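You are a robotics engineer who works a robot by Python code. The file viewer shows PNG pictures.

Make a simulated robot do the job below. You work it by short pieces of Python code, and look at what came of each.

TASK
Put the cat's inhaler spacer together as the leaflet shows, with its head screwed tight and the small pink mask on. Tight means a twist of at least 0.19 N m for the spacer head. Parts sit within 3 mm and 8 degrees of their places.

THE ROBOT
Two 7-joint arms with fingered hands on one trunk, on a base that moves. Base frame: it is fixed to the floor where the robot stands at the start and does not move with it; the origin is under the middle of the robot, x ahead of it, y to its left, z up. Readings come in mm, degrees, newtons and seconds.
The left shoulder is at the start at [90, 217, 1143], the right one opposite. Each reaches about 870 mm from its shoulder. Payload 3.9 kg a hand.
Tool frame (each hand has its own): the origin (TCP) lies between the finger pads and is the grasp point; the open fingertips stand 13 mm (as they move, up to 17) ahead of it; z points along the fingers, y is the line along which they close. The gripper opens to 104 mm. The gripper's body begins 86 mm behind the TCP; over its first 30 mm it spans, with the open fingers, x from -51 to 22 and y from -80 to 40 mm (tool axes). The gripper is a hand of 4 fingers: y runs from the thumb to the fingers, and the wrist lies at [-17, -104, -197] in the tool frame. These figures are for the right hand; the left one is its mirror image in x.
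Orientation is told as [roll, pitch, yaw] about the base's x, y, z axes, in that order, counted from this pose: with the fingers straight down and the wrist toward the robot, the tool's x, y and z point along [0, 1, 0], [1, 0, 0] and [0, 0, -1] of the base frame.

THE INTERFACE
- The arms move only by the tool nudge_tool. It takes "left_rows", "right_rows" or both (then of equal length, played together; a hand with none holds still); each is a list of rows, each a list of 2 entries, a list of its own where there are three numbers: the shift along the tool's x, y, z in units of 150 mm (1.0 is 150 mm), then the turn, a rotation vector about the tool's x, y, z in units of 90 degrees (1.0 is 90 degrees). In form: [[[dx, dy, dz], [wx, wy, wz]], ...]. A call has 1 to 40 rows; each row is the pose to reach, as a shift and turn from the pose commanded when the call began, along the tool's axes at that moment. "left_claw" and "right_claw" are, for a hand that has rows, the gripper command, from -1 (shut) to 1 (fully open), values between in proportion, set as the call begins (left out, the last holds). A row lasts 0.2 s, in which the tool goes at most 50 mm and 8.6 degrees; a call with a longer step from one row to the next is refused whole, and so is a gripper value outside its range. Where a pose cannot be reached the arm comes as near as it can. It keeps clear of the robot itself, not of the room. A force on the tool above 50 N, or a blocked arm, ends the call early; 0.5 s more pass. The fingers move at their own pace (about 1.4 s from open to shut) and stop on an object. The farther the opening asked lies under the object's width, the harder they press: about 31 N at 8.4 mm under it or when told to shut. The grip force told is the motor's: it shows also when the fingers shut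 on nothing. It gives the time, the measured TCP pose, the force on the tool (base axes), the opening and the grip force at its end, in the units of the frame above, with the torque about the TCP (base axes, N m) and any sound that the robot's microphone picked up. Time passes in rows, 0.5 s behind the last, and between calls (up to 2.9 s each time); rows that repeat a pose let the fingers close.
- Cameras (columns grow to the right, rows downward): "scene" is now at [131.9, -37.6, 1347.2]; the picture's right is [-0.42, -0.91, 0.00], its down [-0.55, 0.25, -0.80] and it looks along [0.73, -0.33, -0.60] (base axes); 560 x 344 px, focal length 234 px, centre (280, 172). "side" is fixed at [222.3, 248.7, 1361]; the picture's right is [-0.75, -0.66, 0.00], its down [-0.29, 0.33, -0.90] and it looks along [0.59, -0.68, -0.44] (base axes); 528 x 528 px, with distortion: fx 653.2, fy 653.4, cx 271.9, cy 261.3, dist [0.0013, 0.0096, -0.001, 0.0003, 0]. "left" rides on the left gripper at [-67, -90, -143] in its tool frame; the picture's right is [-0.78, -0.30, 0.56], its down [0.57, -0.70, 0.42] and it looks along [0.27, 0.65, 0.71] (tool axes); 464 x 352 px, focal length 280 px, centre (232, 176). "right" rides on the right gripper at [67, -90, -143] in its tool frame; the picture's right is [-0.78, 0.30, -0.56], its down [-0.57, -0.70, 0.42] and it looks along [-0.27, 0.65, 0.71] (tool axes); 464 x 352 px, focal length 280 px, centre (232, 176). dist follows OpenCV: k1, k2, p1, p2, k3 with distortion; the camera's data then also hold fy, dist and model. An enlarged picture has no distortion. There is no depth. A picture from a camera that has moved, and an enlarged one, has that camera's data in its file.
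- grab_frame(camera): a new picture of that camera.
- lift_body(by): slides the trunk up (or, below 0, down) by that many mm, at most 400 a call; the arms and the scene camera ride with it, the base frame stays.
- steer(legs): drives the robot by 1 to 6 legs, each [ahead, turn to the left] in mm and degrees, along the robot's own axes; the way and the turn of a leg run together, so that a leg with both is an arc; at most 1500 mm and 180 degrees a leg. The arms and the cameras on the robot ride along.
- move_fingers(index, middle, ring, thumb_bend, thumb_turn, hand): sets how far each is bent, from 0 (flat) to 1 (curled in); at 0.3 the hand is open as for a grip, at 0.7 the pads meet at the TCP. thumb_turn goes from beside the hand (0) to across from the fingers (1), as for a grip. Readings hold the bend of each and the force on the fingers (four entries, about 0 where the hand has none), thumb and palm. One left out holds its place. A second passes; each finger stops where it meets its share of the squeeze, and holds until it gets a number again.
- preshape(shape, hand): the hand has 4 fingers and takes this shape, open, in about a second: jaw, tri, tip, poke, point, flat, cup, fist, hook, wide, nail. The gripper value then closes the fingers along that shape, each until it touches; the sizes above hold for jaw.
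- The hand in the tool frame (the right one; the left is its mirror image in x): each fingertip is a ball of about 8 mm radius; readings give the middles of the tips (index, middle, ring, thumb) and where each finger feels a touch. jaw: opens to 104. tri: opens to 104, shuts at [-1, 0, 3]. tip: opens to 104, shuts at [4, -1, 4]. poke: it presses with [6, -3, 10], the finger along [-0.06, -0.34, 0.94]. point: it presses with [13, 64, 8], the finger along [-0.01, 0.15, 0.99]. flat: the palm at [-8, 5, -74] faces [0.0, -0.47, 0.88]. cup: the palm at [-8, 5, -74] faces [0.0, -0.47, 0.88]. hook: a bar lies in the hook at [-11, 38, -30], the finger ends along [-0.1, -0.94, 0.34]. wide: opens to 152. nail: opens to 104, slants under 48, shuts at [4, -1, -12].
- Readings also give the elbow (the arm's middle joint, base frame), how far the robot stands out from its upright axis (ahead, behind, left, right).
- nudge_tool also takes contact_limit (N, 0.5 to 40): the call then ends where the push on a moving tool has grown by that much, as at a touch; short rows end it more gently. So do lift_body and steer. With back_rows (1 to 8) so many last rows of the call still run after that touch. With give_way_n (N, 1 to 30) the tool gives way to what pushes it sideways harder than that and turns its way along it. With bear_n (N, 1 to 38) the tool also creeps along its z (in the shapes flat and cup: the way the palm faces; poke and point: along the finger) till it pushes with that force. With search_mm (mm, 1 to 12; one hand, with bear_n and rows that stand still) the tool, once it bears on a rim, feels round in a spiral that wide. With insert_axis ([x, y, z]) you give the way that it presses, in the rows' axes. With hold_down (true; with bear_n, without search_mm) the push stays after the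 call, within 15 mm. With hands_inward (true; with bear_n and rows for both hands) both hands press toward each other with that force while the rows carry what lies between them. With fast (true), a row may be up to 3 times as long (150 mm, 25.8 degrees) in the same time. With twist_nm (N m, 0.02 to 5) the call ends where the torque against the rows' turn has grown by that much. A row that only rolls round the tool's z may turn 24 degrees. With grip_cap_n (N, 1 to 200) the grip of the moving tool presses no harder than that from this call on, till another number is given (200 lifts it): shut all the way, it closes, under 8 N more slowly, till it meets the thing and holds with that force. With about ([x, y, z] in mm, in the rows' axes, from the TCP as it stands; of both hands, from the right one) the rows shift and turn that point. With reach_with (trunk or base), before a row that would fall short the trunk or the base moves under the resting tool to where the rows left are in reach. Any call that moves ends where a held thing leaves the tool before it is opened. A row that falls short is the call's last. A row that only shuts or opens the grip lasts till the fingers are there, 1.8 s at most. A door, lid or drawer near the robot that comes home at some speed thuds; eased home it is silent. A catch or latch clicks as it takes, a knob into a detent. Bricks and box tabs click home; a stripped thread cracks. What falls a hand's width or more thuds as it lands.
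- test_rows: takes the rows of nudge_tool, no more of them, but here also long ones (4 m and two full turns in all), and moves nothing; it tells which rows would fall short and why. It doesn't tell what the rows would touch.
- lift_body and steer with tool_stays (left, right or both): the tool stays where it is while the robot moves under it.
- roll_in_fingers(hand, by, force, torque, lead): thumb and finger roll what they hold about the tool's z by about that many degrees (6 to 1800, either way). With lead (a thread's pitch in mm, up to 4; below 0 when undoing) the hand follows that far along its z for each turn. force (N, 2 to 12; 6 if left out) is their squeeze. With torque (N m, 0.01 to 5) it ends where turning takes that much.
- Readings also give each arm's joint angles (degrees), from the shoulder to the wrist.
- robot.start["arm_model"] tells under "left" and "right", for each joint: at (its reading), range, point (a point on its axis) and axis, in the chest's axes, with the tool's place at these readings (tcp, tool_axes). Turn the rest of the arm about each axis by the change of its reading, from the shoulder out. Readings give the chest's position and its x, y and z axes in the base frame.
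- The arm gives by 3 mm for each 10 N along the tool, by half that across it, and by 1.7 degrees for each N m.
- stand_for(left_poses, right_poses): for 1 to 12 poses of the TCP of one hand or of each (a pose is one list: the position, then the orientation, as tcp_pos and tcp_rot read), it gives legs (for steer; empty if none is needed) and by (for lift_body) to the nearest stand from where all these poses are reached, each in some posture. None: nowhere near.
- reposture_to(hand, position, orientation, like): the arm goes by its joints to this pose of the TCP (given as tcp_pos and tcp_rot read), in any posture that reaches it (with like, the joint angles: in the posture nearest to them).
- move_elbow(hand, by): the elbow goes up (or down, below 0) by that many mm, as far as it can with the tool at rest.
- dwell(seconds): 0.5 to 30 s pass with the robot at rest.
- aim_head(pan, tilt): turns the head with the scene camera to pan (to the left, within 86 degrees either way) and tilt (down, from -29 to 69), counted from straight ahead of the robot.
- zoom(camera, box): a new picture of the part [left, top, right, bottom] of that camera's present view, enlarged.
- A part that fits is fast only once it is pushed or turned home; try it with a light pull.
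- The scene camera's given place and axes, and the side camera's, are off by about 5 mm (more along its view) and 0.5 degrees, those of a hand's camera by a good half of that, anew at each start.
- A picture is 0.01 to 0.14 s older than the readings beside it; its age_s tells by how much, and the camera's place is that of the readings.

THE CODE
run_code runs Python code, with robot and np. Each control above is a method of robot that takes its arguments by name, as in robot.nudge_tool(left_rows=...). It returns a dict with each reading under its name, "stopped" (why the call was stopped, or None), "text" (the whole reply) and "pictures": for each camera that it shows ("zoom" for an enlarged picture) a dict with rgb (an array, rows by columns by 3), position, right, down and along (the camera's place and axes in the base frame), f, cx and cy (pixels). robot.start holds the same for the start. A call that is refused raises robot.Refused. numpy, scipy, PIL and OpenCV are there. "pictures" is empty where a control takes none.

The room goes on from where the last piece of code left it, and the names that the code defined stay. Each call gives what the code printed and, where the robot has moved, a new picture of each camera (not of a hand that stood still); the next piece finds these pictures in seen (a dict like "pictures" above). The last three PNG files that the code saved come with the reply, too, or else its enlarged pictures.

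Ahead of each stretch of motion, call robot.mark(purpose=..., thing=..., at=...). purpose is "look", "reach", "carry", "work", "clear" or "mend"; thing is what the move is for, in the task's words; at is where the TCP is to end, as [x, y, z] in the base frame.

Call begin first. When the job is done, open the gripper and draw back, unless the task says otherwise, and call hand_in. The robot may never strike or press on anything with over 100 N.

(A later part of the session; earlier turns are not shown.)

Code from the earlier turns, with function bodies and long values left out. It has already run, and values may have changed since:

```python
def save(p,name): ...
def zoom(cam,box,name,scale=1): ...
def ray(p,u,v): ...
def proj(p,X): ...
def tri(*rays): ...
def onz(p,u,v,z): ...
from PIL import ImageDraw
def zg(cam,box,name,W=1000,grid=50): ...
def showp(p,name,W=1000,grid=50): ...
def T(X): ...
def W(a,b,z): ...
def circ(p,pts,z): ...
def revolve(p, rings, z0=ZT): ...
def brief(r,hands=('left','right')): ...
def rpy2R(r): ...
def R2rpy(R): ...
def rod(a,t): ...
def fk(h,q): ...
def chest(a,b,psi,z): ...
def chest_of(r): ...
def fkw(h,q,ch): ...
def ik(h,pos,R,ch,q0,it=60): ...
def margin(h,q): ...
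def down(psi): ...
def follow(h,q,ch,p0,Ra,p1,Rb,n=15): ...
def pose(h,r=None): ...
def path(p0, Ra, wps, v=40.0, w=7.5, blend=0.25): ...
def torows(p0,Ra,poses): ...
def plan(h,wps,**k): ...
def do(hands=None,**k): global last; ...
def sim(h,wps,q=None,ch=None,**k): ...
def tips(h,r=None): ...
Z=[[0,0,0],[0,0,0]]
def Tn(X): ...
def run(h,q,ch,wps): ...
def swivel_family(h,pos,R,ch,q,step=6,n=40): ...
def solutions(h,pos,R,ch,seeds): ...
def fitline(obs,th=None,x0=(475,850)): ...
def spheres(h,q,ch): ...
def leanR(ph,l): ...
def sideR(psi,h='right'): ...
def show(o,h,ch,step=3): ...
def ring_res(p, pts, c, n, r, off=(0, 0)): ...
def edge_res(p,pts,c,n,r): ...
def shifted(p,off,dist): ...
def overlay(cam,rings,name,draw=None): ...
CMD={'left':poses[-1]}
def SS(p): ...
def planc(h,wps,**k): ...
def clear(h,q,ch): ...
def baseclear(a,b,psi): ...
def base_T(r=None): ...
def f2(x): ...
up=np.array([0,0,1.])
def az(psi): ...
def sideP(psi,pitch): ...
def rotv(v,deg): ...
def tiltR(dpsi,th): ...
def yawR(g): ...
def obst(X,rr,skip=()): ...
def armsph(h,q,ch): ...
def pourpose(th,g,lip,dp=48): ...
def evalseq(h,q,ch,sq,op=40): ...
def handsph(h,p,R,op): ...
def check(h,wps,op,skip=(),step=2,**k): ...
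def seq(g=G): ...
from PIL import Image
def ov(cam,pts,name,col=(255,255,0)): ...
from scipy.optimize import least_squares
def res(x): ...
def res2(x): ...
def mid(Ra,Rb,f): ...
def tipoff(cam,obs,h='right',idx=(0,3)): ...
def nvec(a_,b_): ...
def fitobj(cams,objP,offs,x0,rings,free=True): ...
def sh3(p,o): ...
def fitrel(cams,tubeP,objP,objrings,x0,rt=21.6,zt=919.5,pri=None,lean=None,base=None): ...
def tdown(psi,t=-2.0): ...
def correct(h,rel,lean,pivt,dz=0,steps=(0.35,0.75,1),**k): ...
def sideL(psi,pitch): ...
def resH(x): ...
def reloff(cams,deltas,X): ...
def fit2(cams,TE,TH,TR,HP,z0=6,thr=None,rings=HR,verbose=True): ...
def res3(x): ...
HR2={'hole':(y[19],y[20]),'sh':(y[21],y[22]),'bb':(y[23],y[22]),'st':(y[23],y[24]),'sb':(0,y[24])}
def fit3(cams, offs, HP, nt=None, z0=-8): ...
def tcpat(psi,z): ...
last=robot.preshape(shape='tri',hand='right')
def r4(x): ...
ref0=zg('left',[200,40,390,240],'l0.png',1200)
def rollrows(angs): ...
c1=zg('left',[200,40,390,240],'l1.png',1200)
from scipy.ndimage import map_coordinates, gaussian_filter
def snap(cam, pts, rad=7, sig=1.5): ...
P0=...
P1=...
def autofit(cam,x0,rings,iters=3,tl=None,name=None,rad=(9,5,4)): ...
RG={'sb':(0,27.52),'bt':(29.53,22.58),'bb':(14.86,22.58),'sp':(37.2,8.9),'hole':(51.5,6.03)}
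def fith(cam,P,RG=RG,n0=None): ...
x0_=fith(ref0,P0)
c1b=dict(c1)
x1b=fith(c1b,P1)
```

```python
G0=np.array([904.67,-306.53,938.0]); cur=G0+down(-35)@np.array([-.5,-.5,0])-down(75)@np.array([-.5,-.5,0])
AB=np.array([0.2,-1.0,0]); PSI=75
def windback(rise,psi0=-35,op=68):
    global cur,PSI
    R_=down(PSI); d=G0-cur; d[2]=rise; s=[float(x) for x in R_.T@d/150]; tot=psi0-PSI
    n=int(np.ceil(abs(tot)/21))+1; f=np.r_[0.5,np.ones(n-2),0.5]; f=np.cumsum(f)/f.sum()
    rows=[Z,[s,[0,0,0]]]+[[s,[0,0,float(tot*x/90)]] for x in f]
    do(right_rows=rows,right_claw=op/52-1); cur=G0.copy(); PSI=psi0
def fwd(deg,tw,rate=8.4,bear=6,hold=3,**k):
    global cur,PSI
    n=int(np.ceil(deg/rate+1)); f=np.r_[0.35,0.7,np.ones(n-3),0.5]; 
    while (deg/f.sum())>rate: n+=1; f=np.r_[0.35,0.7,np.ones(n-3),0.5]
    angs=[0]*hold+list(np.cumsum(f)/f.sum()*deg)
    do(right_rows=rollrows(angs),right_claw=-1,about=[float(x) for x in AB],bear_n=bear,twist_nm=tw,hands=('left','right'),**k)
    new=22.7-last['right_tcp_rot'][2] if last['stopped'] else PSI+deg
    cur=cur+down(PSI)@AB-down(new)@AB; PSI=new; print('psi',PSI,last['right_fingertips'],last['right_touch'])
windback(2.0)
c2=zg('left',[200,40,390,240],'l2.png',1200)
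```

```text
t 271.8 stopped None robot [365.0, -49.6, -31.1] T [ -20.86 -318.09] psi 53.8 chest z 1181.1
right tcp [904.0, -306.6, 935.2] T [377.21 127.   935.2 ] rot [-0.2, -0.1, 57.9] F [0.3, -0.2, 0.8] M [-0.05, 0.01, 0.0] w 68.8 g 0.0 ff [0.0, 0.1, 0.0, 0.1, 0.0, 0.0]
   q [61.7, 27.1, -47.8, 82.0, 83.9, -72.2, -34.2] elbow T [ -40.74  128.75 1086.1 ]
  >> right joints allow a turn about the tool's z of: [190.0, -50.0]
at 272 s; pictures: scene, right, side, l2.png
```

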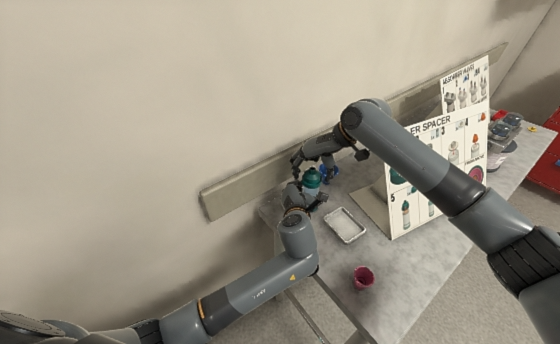

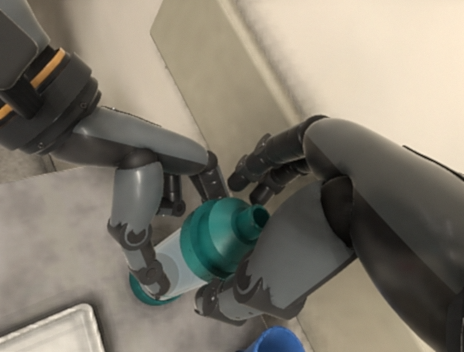

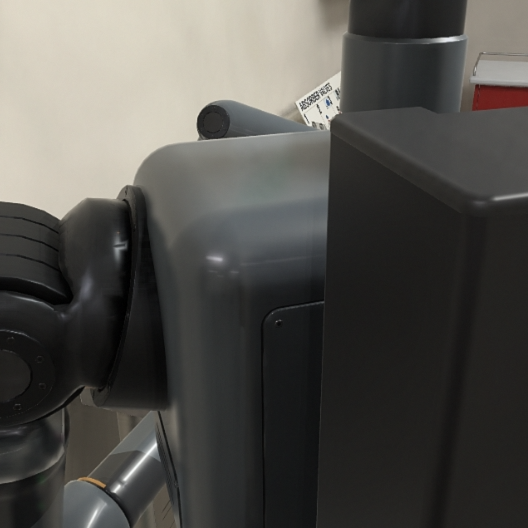

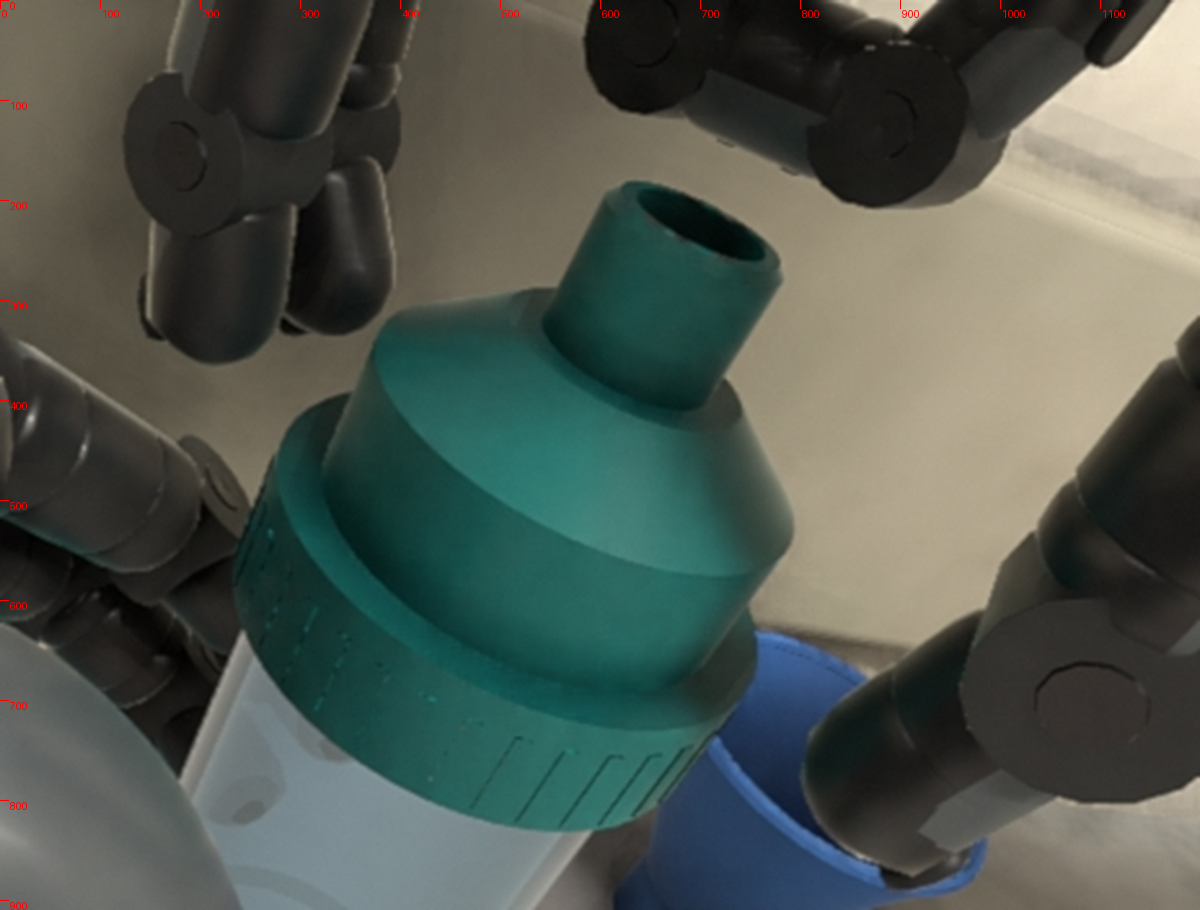

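```python
def fixcam(c):
    c=dict(c)
    for k in('position','right','down','along'): c[k]=ref0[k]
    return c
def autoP(cam,x,rad):
    c=W(*x[:3]); n=nvec(x[3],x[4]); v=cam['position']-c; v-=n*(v@n); v/=np.linalg.norm(v); u=np.cross(n,v); P={}
    for k,(lo,hi,m) in dict(sb=(-50,45,12),bt=(-55,55,12),bb=(-55,50,10),sp=(-60,60,6),hole=(-60,60,6)).items():
        t=np.radians(np.linspace(lo,hi,m)); P[k]=snap(cam,proj(cam,c+n*RG[k][0]+RG[k][1]*(np.outer(np.cos(t),v)+np.outer(np.sin(t),u))),min(rad,5) if k=='hole' else rad)
    for k,s in(('sl',-1),('sr',1)):
        P[k]=snap(cam,proj(cam,c+np.outer(np.linspace(41,48,4),n)+s*8.9*u*0.997+v*0.7),rad)
    P['tl']=snap(cam,[(236,652),(222,684),(207,718),(192,750)],9); P['tr']=snap(cam,[(581,851),(567,869),(552,887),(540,902)],9)
    return P
import io,contextlib
def meas(cam,x,name=None):
    cam=fixcam(cam)
    for rad in(16,9,5):
        P=autoP(cam,x,rad)
        with contextlib.redirect_stdout(io.StringIO()) as f: x=fith(cam,P)
    print(f.getvalue().strip())
    if name:
        im=Image.fromarray(cam['rgb']); d=ImageDraw.Draw(im)
        for k in P:
            for u,v in P[k]: d.ellipse([u-2,v-2,u+2,v+2],fill=(255,0,0))
        im.save(name)
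    return x
xa=meas(ref0,x0_); xb=meas(c1,x1b); xg=x0_.copy(); xg[0]+=0.9; xg[1]+=-0.0; xg[3]+=0.02
xc=meas(c2,xg,'a2.png')
```

```text
head [373.18 129.92 912.41] [2.38 0.8 ] rms 0.264 tube [370.85 128.34] 0.49
head [373.31 129.37 913.73] [0.98 0.59] rms 0.209 tube [371.3  128.28] 0.87
head [373.02 128.53 913.94] [ 1.46 -1.11] rms 0.182 tube [371.2  127.99] 0.98
at 272 s; pictures: a2.png
```

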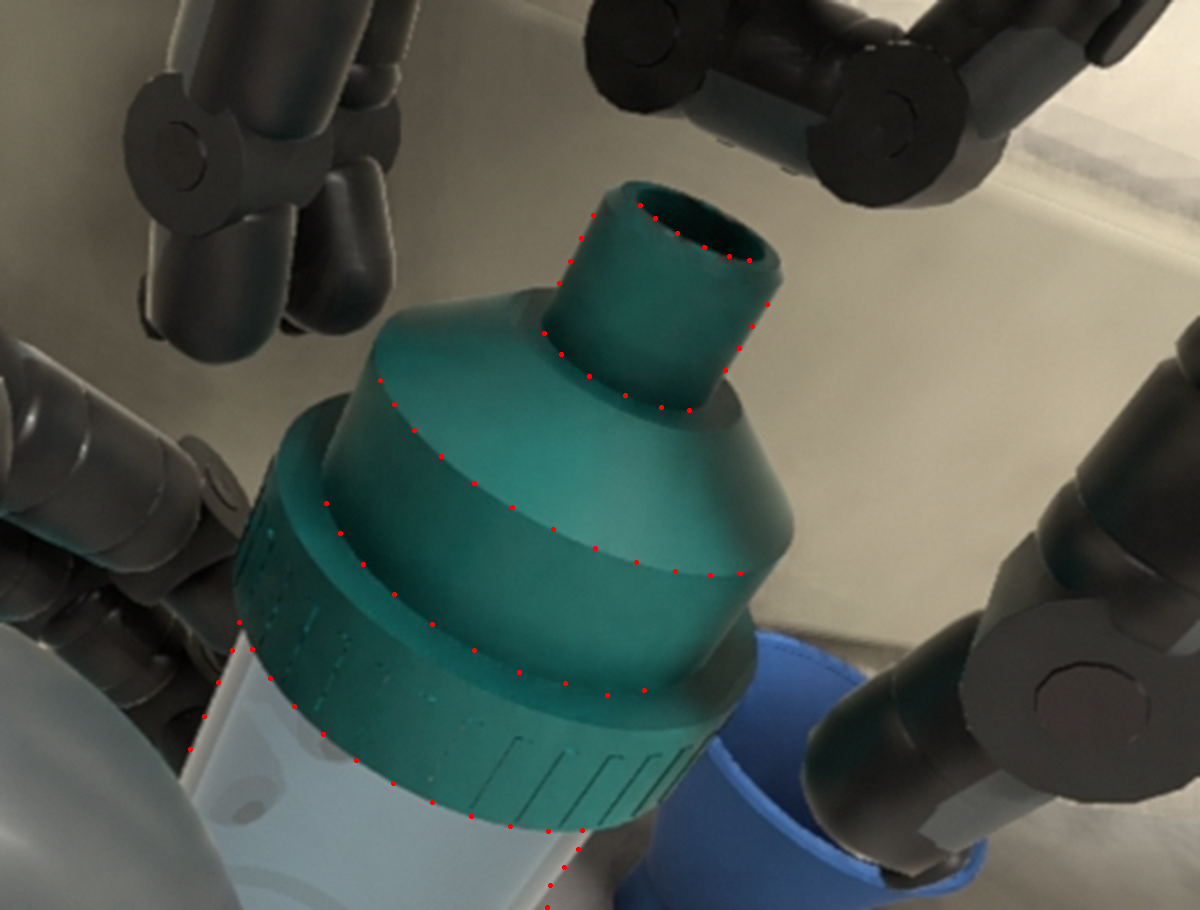

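```python
def fwd(deg,tw,rate=8.4,bear=6,hold=3,rise=0,**k):
    global cur,PSI
    n=int(np.ceil(deg/rate+1)); f=np.r_[0.35,0.7,np.ones(n-3),0.5]; 
    while (deg/f.sum())>rate: n+=1; f=np.r_[0.35,0.7,np.ones(n-3),0.5]
    angs=[0]*hold+list(np.cumsum(f)/f.sum()*deg)
    rows=[[[0,0,-rise/150],r[1]] for r in rollrows(angs)]
    do(right_rows=rows,right_claw=-1,about=[float(x) for x in AB],bear_n=bear,twist_nm=tw,hands=('left','right'),**k)
    new=22.7-last['right_tcp_rot'][2] if last['stopped'] else PSI+deg
    cur=cur+down(PSI)@AB-down(new)@AB; PSI=new; print('psi',PSI,last['right_fingertips'],last['right_touch'])
fwd(110,0.18,bear=10,hold=4,rise=4.5)
c3=zg('left',[200,40,390,240],'l3.png',1200)
```

```text
t 276.1 stopped None robot [365.0, -49.7, -31.1] T [ -20.9 -318. ] psi 53.8 chest z 1181.2
left tcp [905.5, -307.8, 865.1] T [378.13 128.69 865.1 ] rot [-57.8, -0.1, 27.8] F [1.8, 1.5, -0.3] M [0.02, 0.02, -0.04] w 36.7 g 19.8 ff [10.0, 12.4, 0.0, 0.1, 18.1, 0.0]
   q [7.4, 13.4, -42.2, 99.1, -43.2, -62.2, 138.3] elbow T [ 275.48 -372.98  903.  ]
right tcp [903.4, -307.9, 937.4] T [376.15 127.97 937.4 ] rot [0.2, -0.6, -52.5] F [-3.6, -2.5, 10.3] M [-0.08, 0.02, 0.04] w 33.7 g 22.2 ff [10.8, 14.0, 0.1, 0.0, 22.4, 0.0]
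   q [55.4, 11.9, -55.3, 88.6, 15.4, -103.2, 85.5] elbow T [  -0.78   73.38 1035.5 ]
  >> right joints allow a turn about the tool's z of: [80.0, -160.0]
  >> heard: pop
psi 75 [[9.0, 25.1, 3.7], [-11.2, 23.0, 4.3], [-29.7, -4.2, -64.3], [-1.0, -28.7, 3.3]] [[7.9, 19.6, 3.8], [-11.2, 19.1, 4.6], None, [0.3, -24.2, 3.1]]
at 276 s; pictures: scene, right, side, l3.png
```

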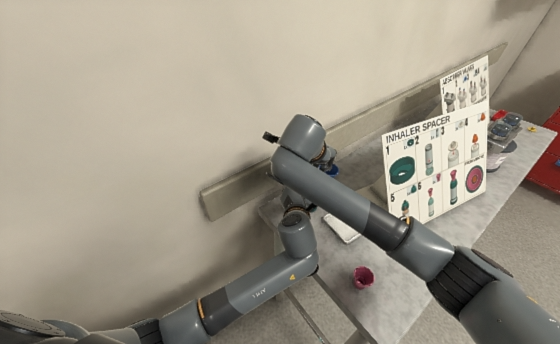

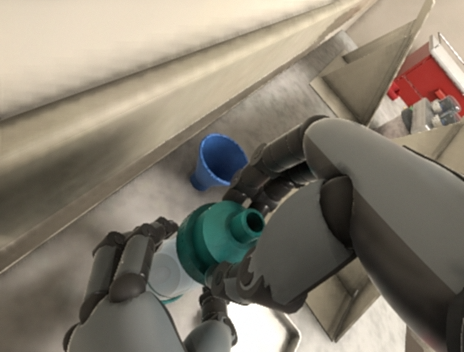

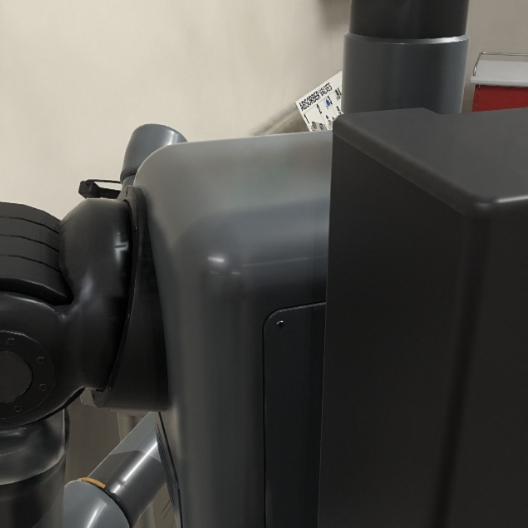

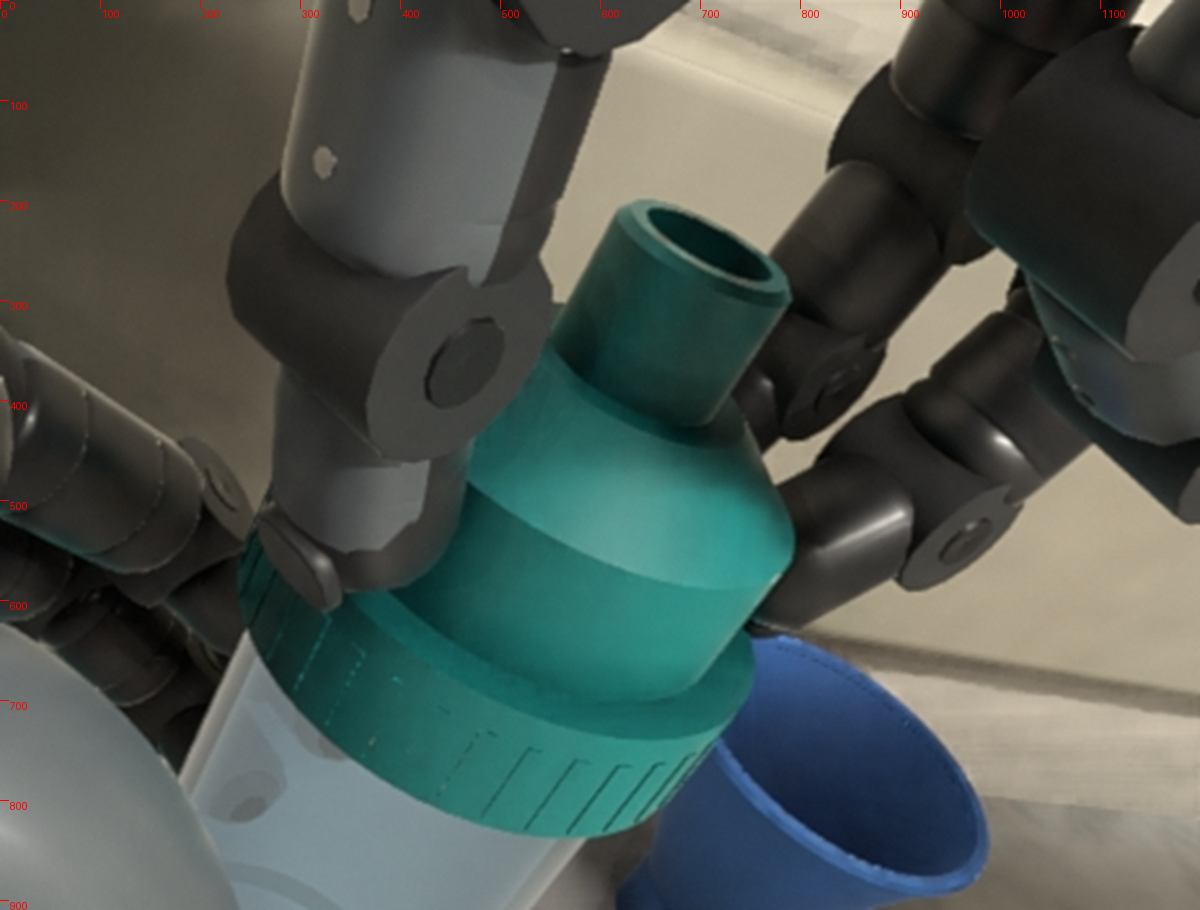

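```python
print(last['text'])
xd=meas(c3,xb-np.array([0,0,1,0,0]),'a3.png')
b3=zg('right',[120,200,260,320],'r3.png',1200)
l3=zg('left',[60,120,368,352],'l3b.png',1200)
```

```text
t: 276.1
left_tcp_pos: [905.5, -307.8, 865.1]
left_tcp_rot: [-57.8, -0.1, 27.8]
left_wrist_force: [1.8, 1.5, -0.3]
left_wrist_torque: [0.02, 0.02, -0.04]
left_gripper_width: 36.7
left_gripper_force: 19.8
left_shape: tri
left_bend: [0.57, 0.56, 1.0, 0.58, 1.0]
left_finger forces: [10.0, 12.4, 0.0, 0.1, 18.1, 0.0]
left_fingertips: [[-9.0, 25.2, 4.0], [11.1, 25.6, 4.0], [29.7, -4.3, -63.8], [-0.4, -29.7, 3.3]]
left_touch: [[-7.7, 20.2, 3.0], [11.2, 20.5, 3.6], -, [0.7, -25.3, 1.9]]
left_joint angles: [7.4, 13.4, -42.2, 99.1, -43.2, -62.2, 138.3]
left_elbow: [617.2, 115.4, 903.0]
right_tcp_pos: [903.4, -307.9, 937.4]
right_tcp_rot: [0.2, -0.6, -52.5]
right_wrist_force: [-3.6, -2.5, 10.3]
right_wrist_torque: [-0.08, 0.02, 0.04]
right_gripper_width: 33.7
right_gripper_force: 22.2
right_shape: tri
right_bend: [0.57, 0.58, 1.0, 0.6, 1.0]
right_finger forces: [10.8, 14.0, 0.1, 0.0, 22.4, 0.0]
right_fingertips: [[9.0, 25.1, 3.7], [-11.2, 23.0, 4.3], [-29.7, -4.2, -64.3], [-1.0, -28.7, 3.3]]
right_touch: [[7.9, 19.6, 3.8], [-11.2, 19.1, 4.6], -, [0.3, -24.2, 3.1]]
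right_joint angles: [55.4, 11.9, -55.3, 88.6, 15.4, -103.2, 85.5]
right_elbow: [534.6, -403.0, 1035.5]
right joints allow a turn about the tool's z of: [80.0, -160.0]
trunk travel left (down, up): [-634.0, 306.0]
robot x, y, heading: [365.0, -49.7, -31.1]
stands out: [656.0, 241.0, 340.0, 296.0]
chest position: [362.6, -44.8, 1181.2]
chest axes: [[0.8558, -0.5173, 0.0007], [0.5173, 0.8558, 0.0001], [-0.0007, 0.0003, 1.0]]
head pan, tilt: [14.9, 44.0]
heard: pop
head [373.57 129.68 912.47] [1.01 0.06] rms 0.239 tube [371.55 128.27] 1.07
at 276 s; pictures: a3.png, r3.png, l3b.png
```

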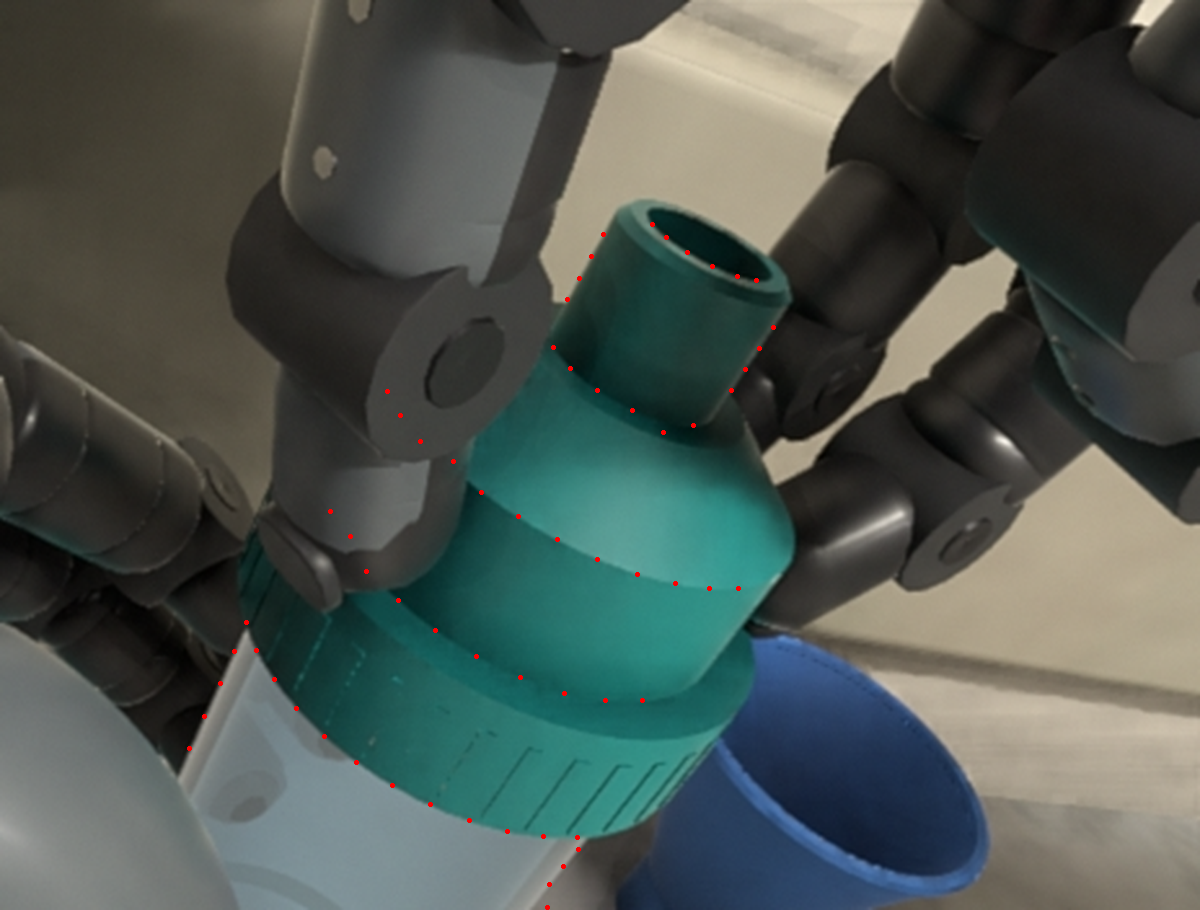

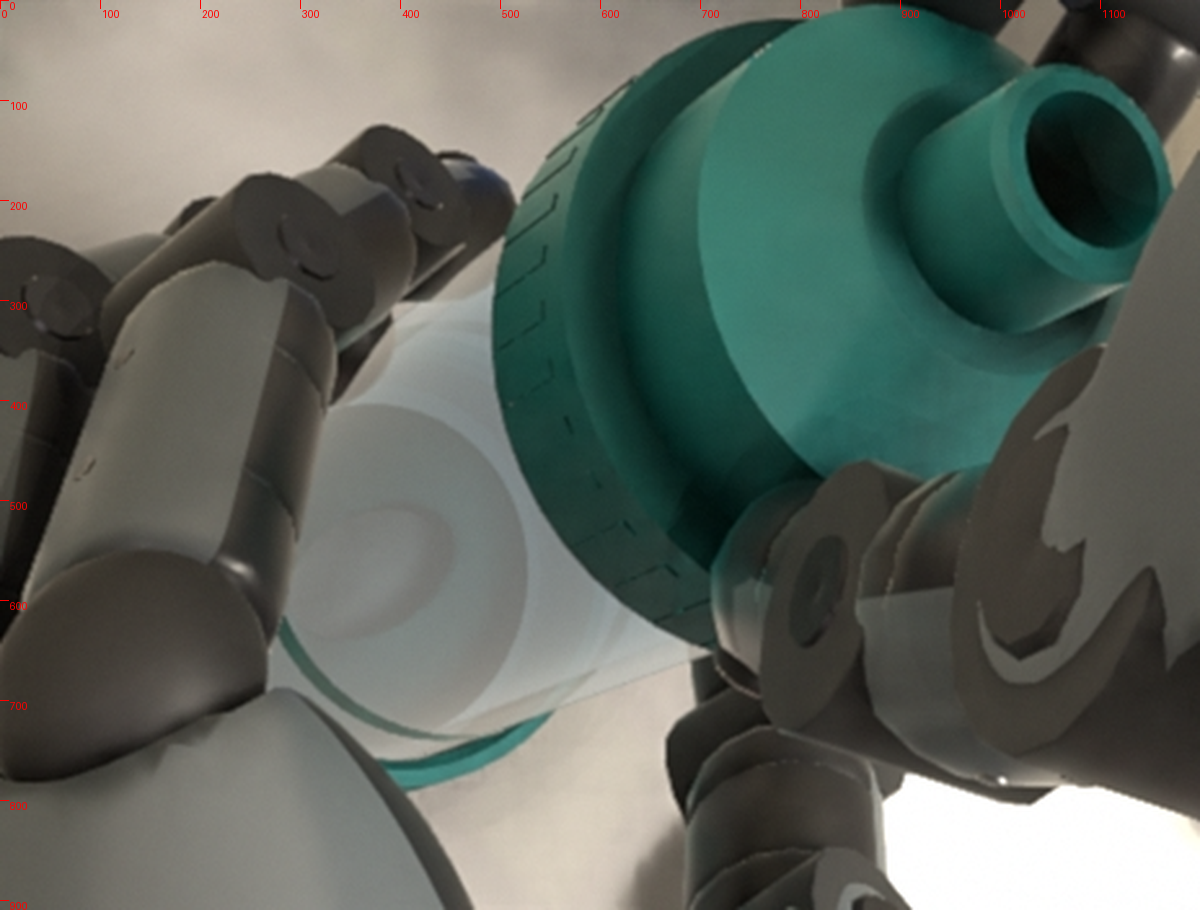

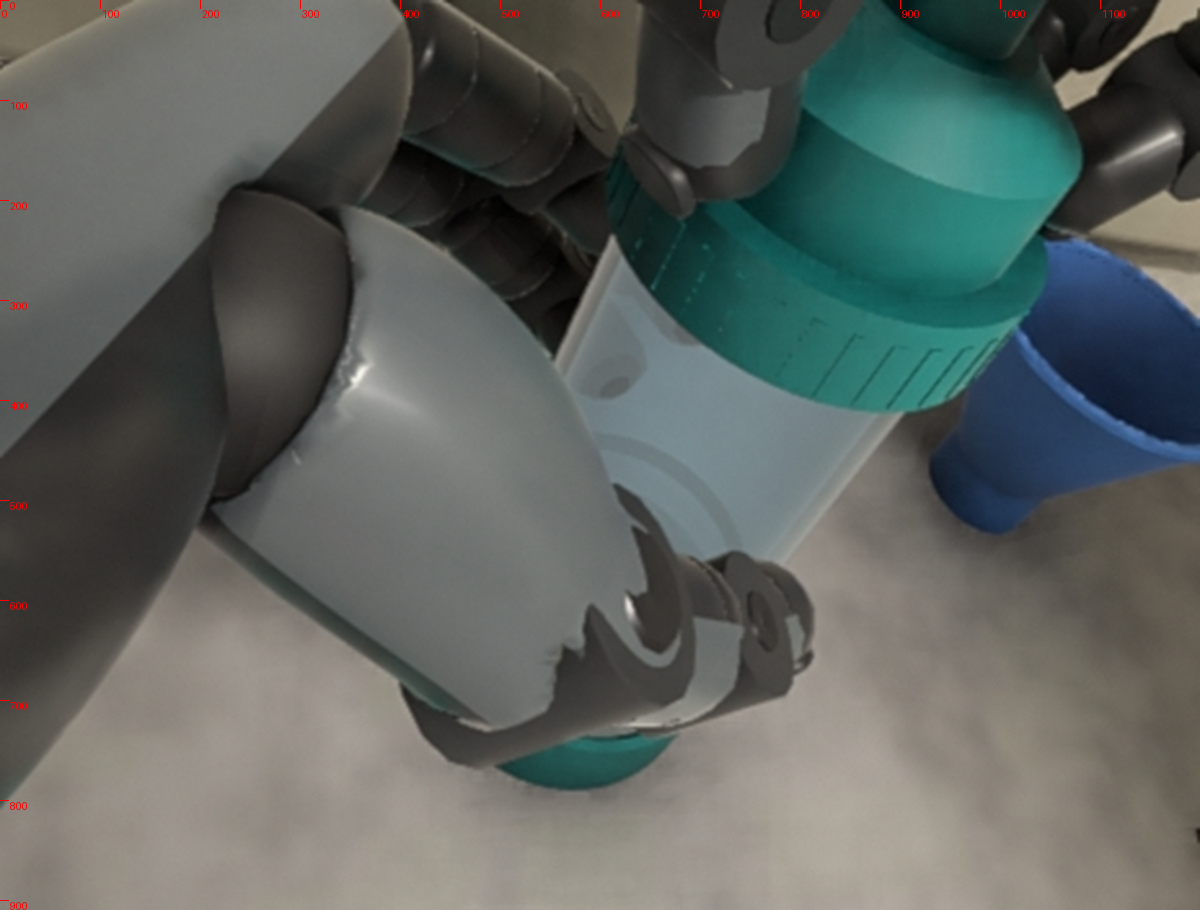

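```python
windback(8.5)
c4=zg('left',[200,40,390,240],'l4.png',1200); xe=meas(c4,xd)
z=last['right_tcp_pos'][2]; rise=min(0.0,938.3-z); print('rise',rise)
fwd(110,0.18,bear=7,hold=4,rise=rise)
c5=zg('left',[200,40,390,240],'l5.png',1200); xf=meas(c5,xe-np.array([0,0,1,0,0]))
```

```text
t 280.6 stopped None robot [365.0, -49.6, -31.1] T [ -20.86 -318.09] psi 53.8 chest z 1181.3
right tcp [902.9, -305.9, 939.8] T [376.46 125.93 939.8 ] rot [0.0, 0.0, 57.8] F [0.2, 1.2, 0.0] M [0.02, -0.01, -0.03] w 68.9 g 0.1 ff [0.0, 0.1, 0.0, 0.0, 0.0, 0.0]
   q [62.3, 27.3, -47.8, 81.8, 84.5, -72.6, -33.9] elbow T [ -42.59  127.22 1089.5 ]
  >> right joints allow a turn about the tool's z of: [190.0, -50.0]
head [372.61 129.06 912.55] [ 0.7  -0.38] rms 0.162 tube [371.   128.24] 0.67
rise -1.5
t 284.9 stopped None robot [365.0, -49.7, -31.1] T [ -20.9 -318. ] psi 53.8 chest z 1181.3
left tcp [905.4, -308.5, 865.2] T [377.77 129.3  865.2 ] rot [-57.9, 0.0, 27.6] F [1.2, -0.7, 0.7] M [0.04, -0.02, -0.03] w 36.8 g 19.8 ff [9.2, 11.3, 0.1, 0.0, 18.1, 0.0]
   q [7.4, 13.4, -42.3, 99.0, -43.3, -62.2, 138.3] elbow T [ 273.38 -376.79  901.3 ]
right tcp [904.1, -309.4, 936.8] T [376.22 129.63 936.8 ] rot [0.2, -0.3, -52.6] F [-1.1, -0.2, 7.8] M [-0.08, 0.01, 0.04] w 34.4 g 22.2 ff [11.2, 14.6, 0.1, 0.0, 22.3, 0.0]
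   q [55.6, 12.2, -55.6, 88.5, 16.0, -103.1, 85.8] elbow T [   1.81   73.93 1033.5 ]
  >> right joints allow a turn about the tool's z of: [80.0, -160.0]
  >> heard: snap
psi 75 [[8.7, 25.2, 3.9], [-10.7, 24.0, 3.8], [-30.5, -3.9, -64.5], [-1.4, -29.4, 2.5]] [[7.2, 20.5, 4.3], [-10.0, 19.7, 4.8], None, [-0.4, -23.9, 2.7]]
head [372.62 129.72 911.36] [0.31 0.83] rms 0.236 tube [370.91 128.46] 0.46
at 285 s; pictures: scene, side, l4.png, l5.png
```

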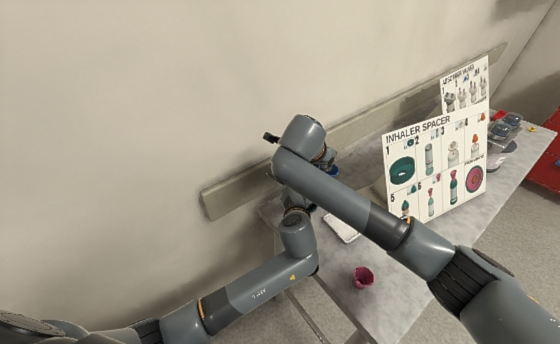

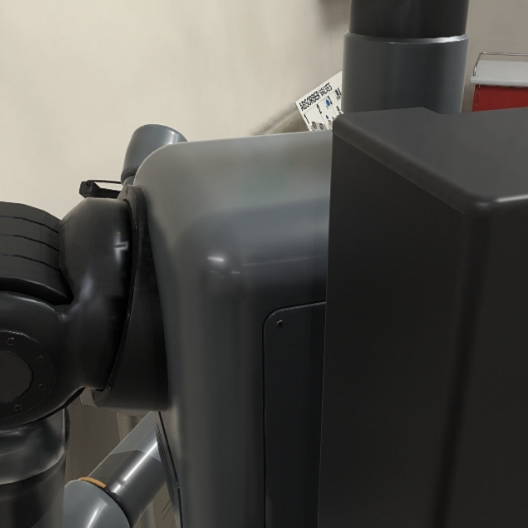

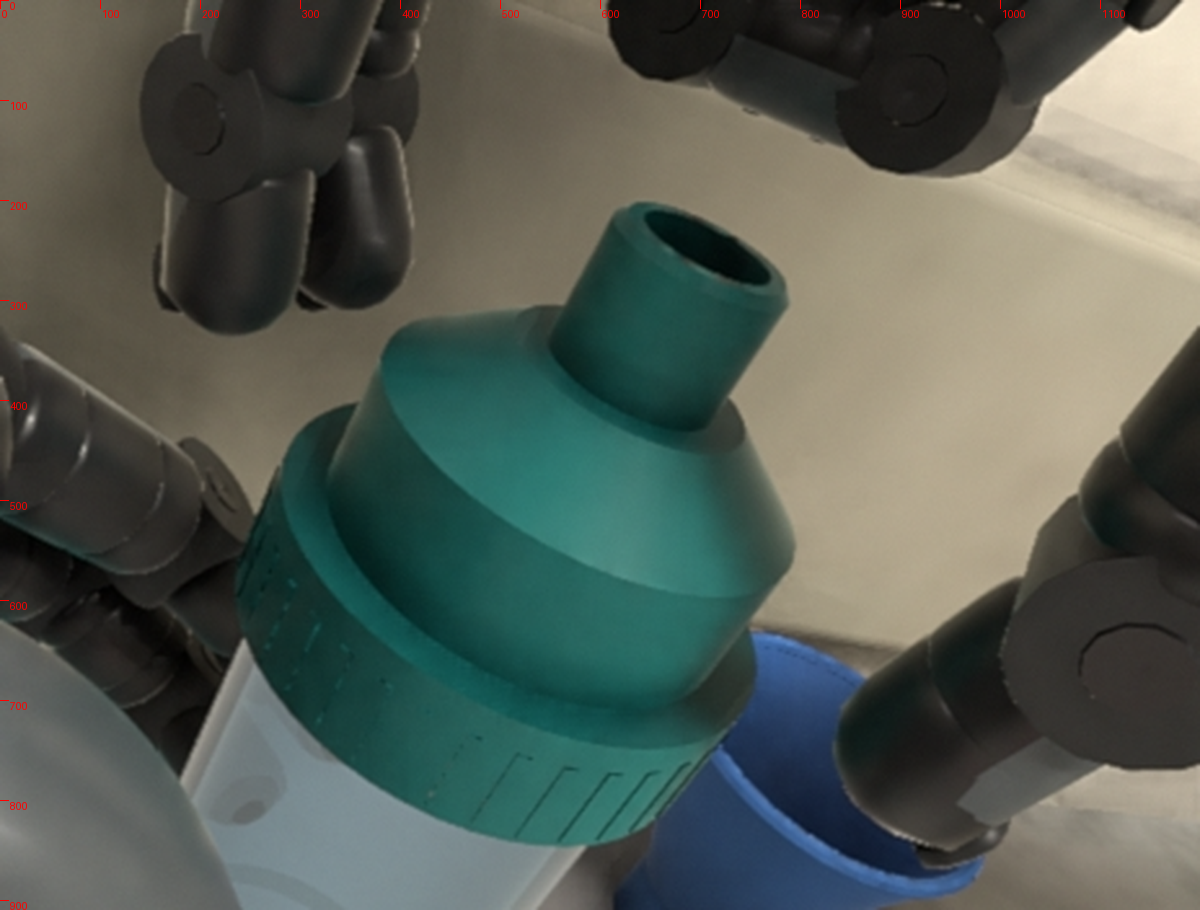

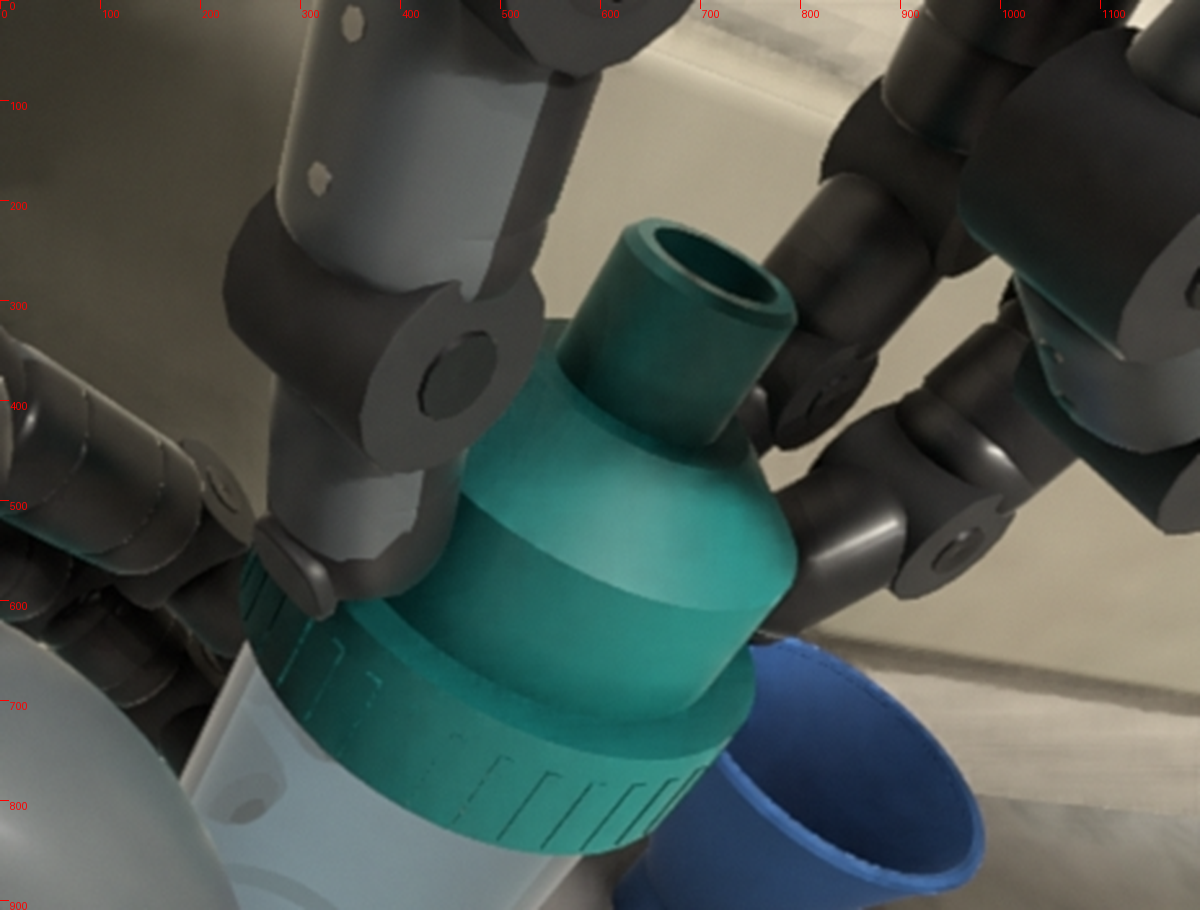

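```python
windback(6.0)
c6=zg('left',[200,40,390,240],'l6.png',1200); xg=meas(c6,xf)
z=last['right_tcp_pos'][2]; rise=min(0.0,937.0-z); print('rise',rise)
fwd(110,0.12,rate=5.5,bear=4,hold=4,rise=rise,grip_cap_n=16)
c7=zg('left',[200,40,390,240],'l7.png',1200); xh=meas(c7,xg-np.array([0,0,1,0,0]))
```

```text
t 288.7 stopped None robot [365.0, -49.6, -31.1] T [ -20.86 -318.09] psi 53.8 chest z 1182.6
right tcp [904.4, -307.2, 938.6] T [377.34 127.71 938.6 ] rot [0.0, -0.1, 57.8] F [0.1, -0.1, 0.1] M [-0.01, -0.01, 0.0] w 69.0 g 0.1 ff [0.0, 0.0, 0.0, 0.1, 0.1, 0.0]
   q [61.6, 26.6, -47.0, 81.5, 83.6, -72.9, -34.2] elbow T [ -38.85  120.87 1087.2 ]
  >> right joints allow a turn about the tool's z of: [190.0, -50.0]
head [372.7  128.68 911.62] [ 1.05 -1.  ] rms 0.189 tube [371.06 128.02] 0.85
rise -1.6000000000000227
t 293.9 stopped stopped in row 24 (right hand): the torque grew by the amount asked; the commanded pose is now the measured one robot [365.0, -49.7, -31.1] T [ -20.9 -318. ] psi 53.8 chest z 1182.3
left tcp [905.2, -308.5, 865.4] T [377.58 129.22 865.4 ] rot [-57.7, -0.1, 27.4] F [1.0, 1.0, -0.1] M [0.02, -0.01, -0.07] w 36.7 g 19.8 ff [9.2, 11.9, 0.0, 0.0, 18.1, 0.0]
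   q [7.3, 13.6, -42.2, 99.4, -42.9, -62.0, 138.0] elbow T [ 272.81 -378.54  901.4 ]
right tcp [902.9, -309.1, 935.0] T [375.23 128.89 935.  ] rot [0.4, -0.6, -35.0] F [-0.2, -0.5, 1.1] M [-0.03, -0.02, 0.06] w 36.2 g 16.0 ff [8.2, 7.3, 0.1, 0.1, 15.3, 0.1]
   q [52.8, 17.7, -54.9, 95.1, 18.7, -93.1, 71.4] elbow T [ -26.71   84.32 1030.4 ]
  >> right joints allow a turn about the tool's z of: [40.0, -140.0]
  >> stopped in row 24 (right hand): the torque grew by the amount asked; the commanded pose is now the measured one
psi 57.7 [[8.6, 25.1, 4.5], [-11.2, 24.1, 4.2], [-29.5, -3.5, -64.7], [0.3, -29.8, 3.4]] [[8.2, 19.9, 3.9], [-6.9, 24.2, 11.8], None, [0.9, -23.2, 2.7]]
head [372.79 129.85 911.64] [ 0.12 -3.43] rms 0.297 tube [370.98 127.89] 0.87
at 294 s; pictures: scene, right, side, l6.png, l7.png
```

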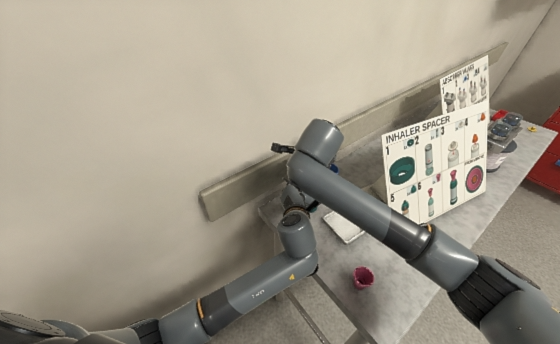

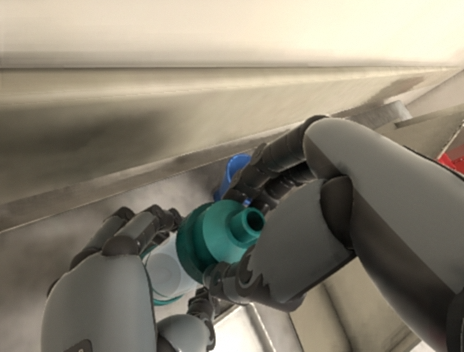

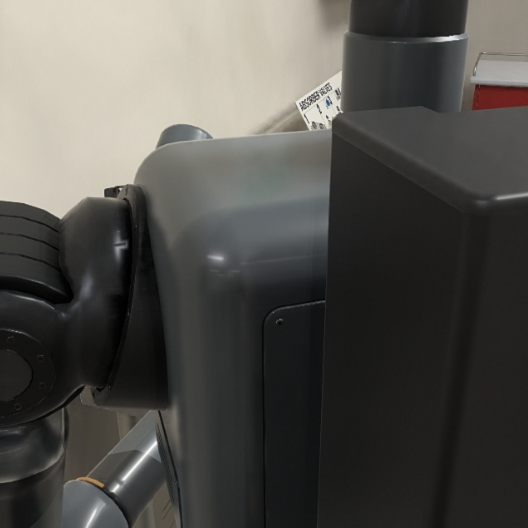

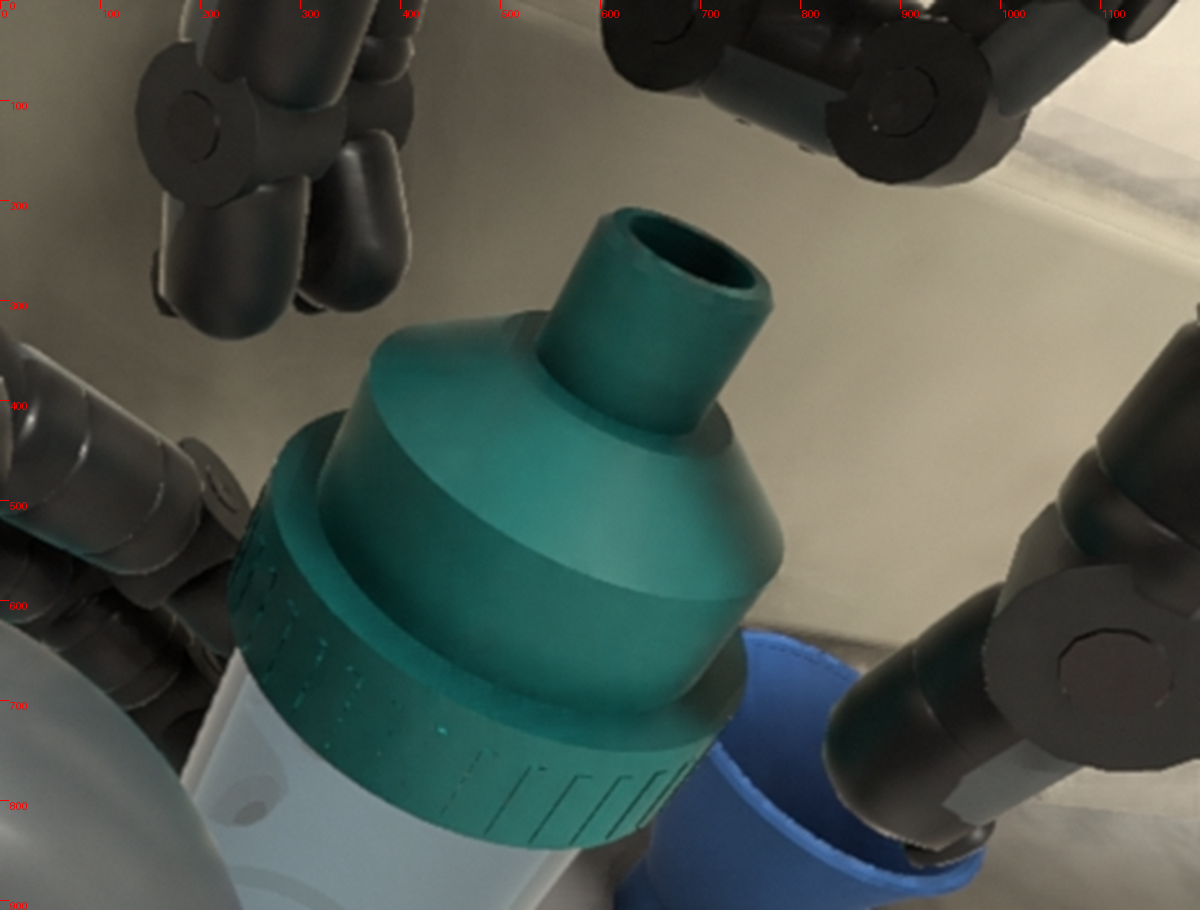

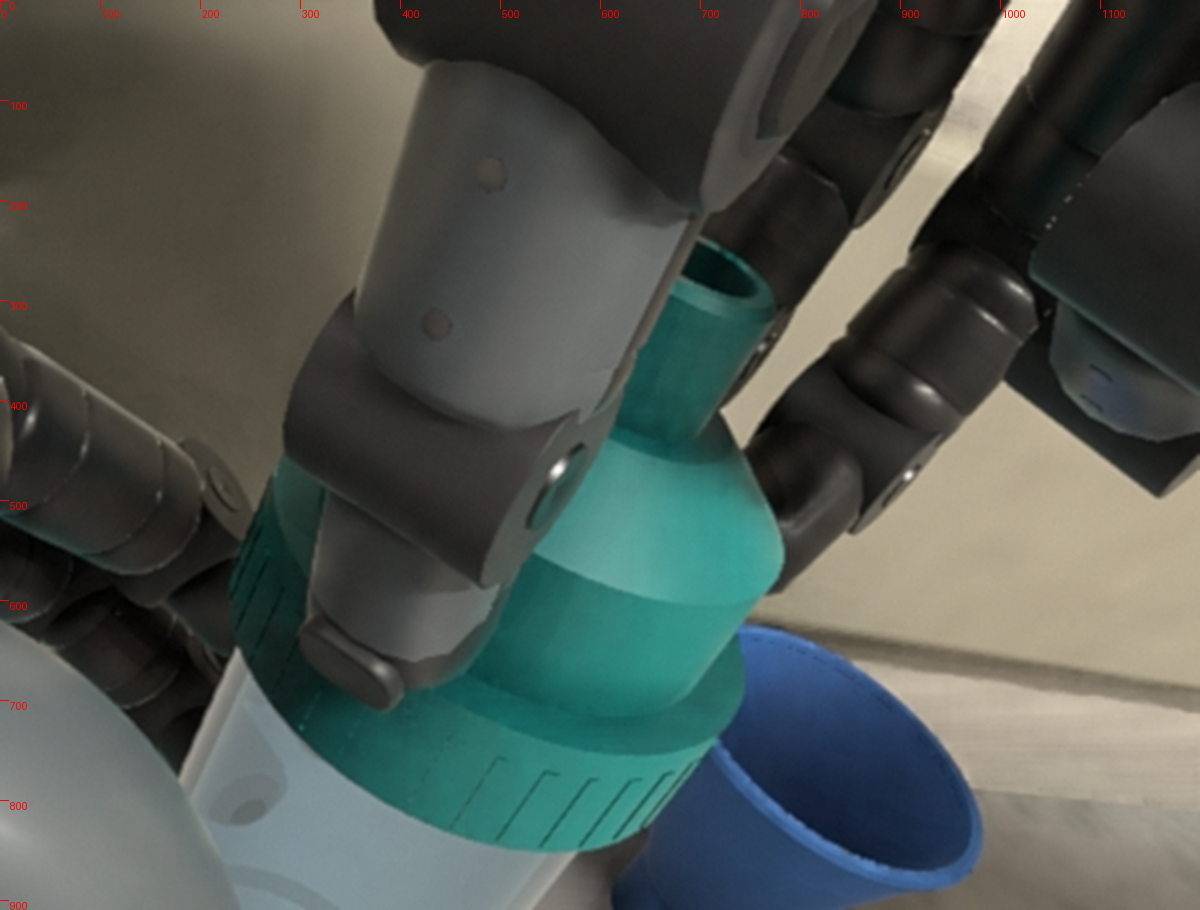

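```python
angs=[0]+list(np.arange(1,18)*1.5)
do(right_rows=rollrows(angs),right_claw=-1,grip_cap_n=22,about=[float(x) for x in AB],bear_n=4,twist_nm=0.20,hands=('left','right'))
print(last['right_fingertips'],last['right_touch'],last['left_fingertips'],last['left_touch'])
c8=zg('left',[200,40,390,240],'l8.png',1200)
```

```text
t 297.1 stopped stopped in row 8 (right hand): the torque grew by the amount asked; the commanded pose is now the measured one robot [365.0, -49.7, -31.0] T [ -20.9 -318. ] psi 53.7 chest z 1181.4
left tcp [904.8, -308.0, 865.4] T [377.41 128.6  865.4 ] rot [-57.7, 0.0, 26.7] F [-0.3, 0.9, 1.1] M [0.1, -0.02, -0.25] w 36.5 g 19.7 ff [9.5, 11.8, 0.1, 0.1, 18.2, 0.1]
   q [7.2, 14.0, -42.2, 99.7, -42.4, -61.5, 137.5] elbow T [ 276.82 -380.34  901.7 ]
right tcp [904.6, -309.5, 934.7] T [376.64 129.91 934.7 ] rot [0.6, -0.5, -43.5] F [0.6, -0.1, 1.6] M [-0.01, -0.03, 0.29] w 33.8 g 22.0 ff [11.4, 9.7, 0.0, 0.1, 21.7, 0.1]
   q [53.2, 14.7, -54.8, 92.4, 15.8, -97.9, 78.1] elbow T [ -13.33   76.7  1030.3 ]
  >> right joints allow a turn about the tool's z of: [90.0, -150.0]
  >> stopped in row 8 (right hand): the torque grew by the amount asked; the commanded pose is now the measured one
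[[8.6, 25.1, 4.5], [-11.2, 25.6, 4.0], [-29.5, -3.5, -64.7], [-1.4, -30.3, 2.8]] [[7.9, 20.0, 4.0], [-6.5, 24.4, 11.7], None, [1.0, -23.2, 2.5]] [[-8.8, 25.6, 3.8], [11.7, 26.2, 3.0], [29.7, -4.3, -63.8], [-0.3, -29.8, 3.1]] [[-7.8, 20.4, 1.8], [10.7, 20.4, 3.6], None, [1.1, -24.9, 1.1]]
at 297 s; pictures: scene, right, side, l8.png
```

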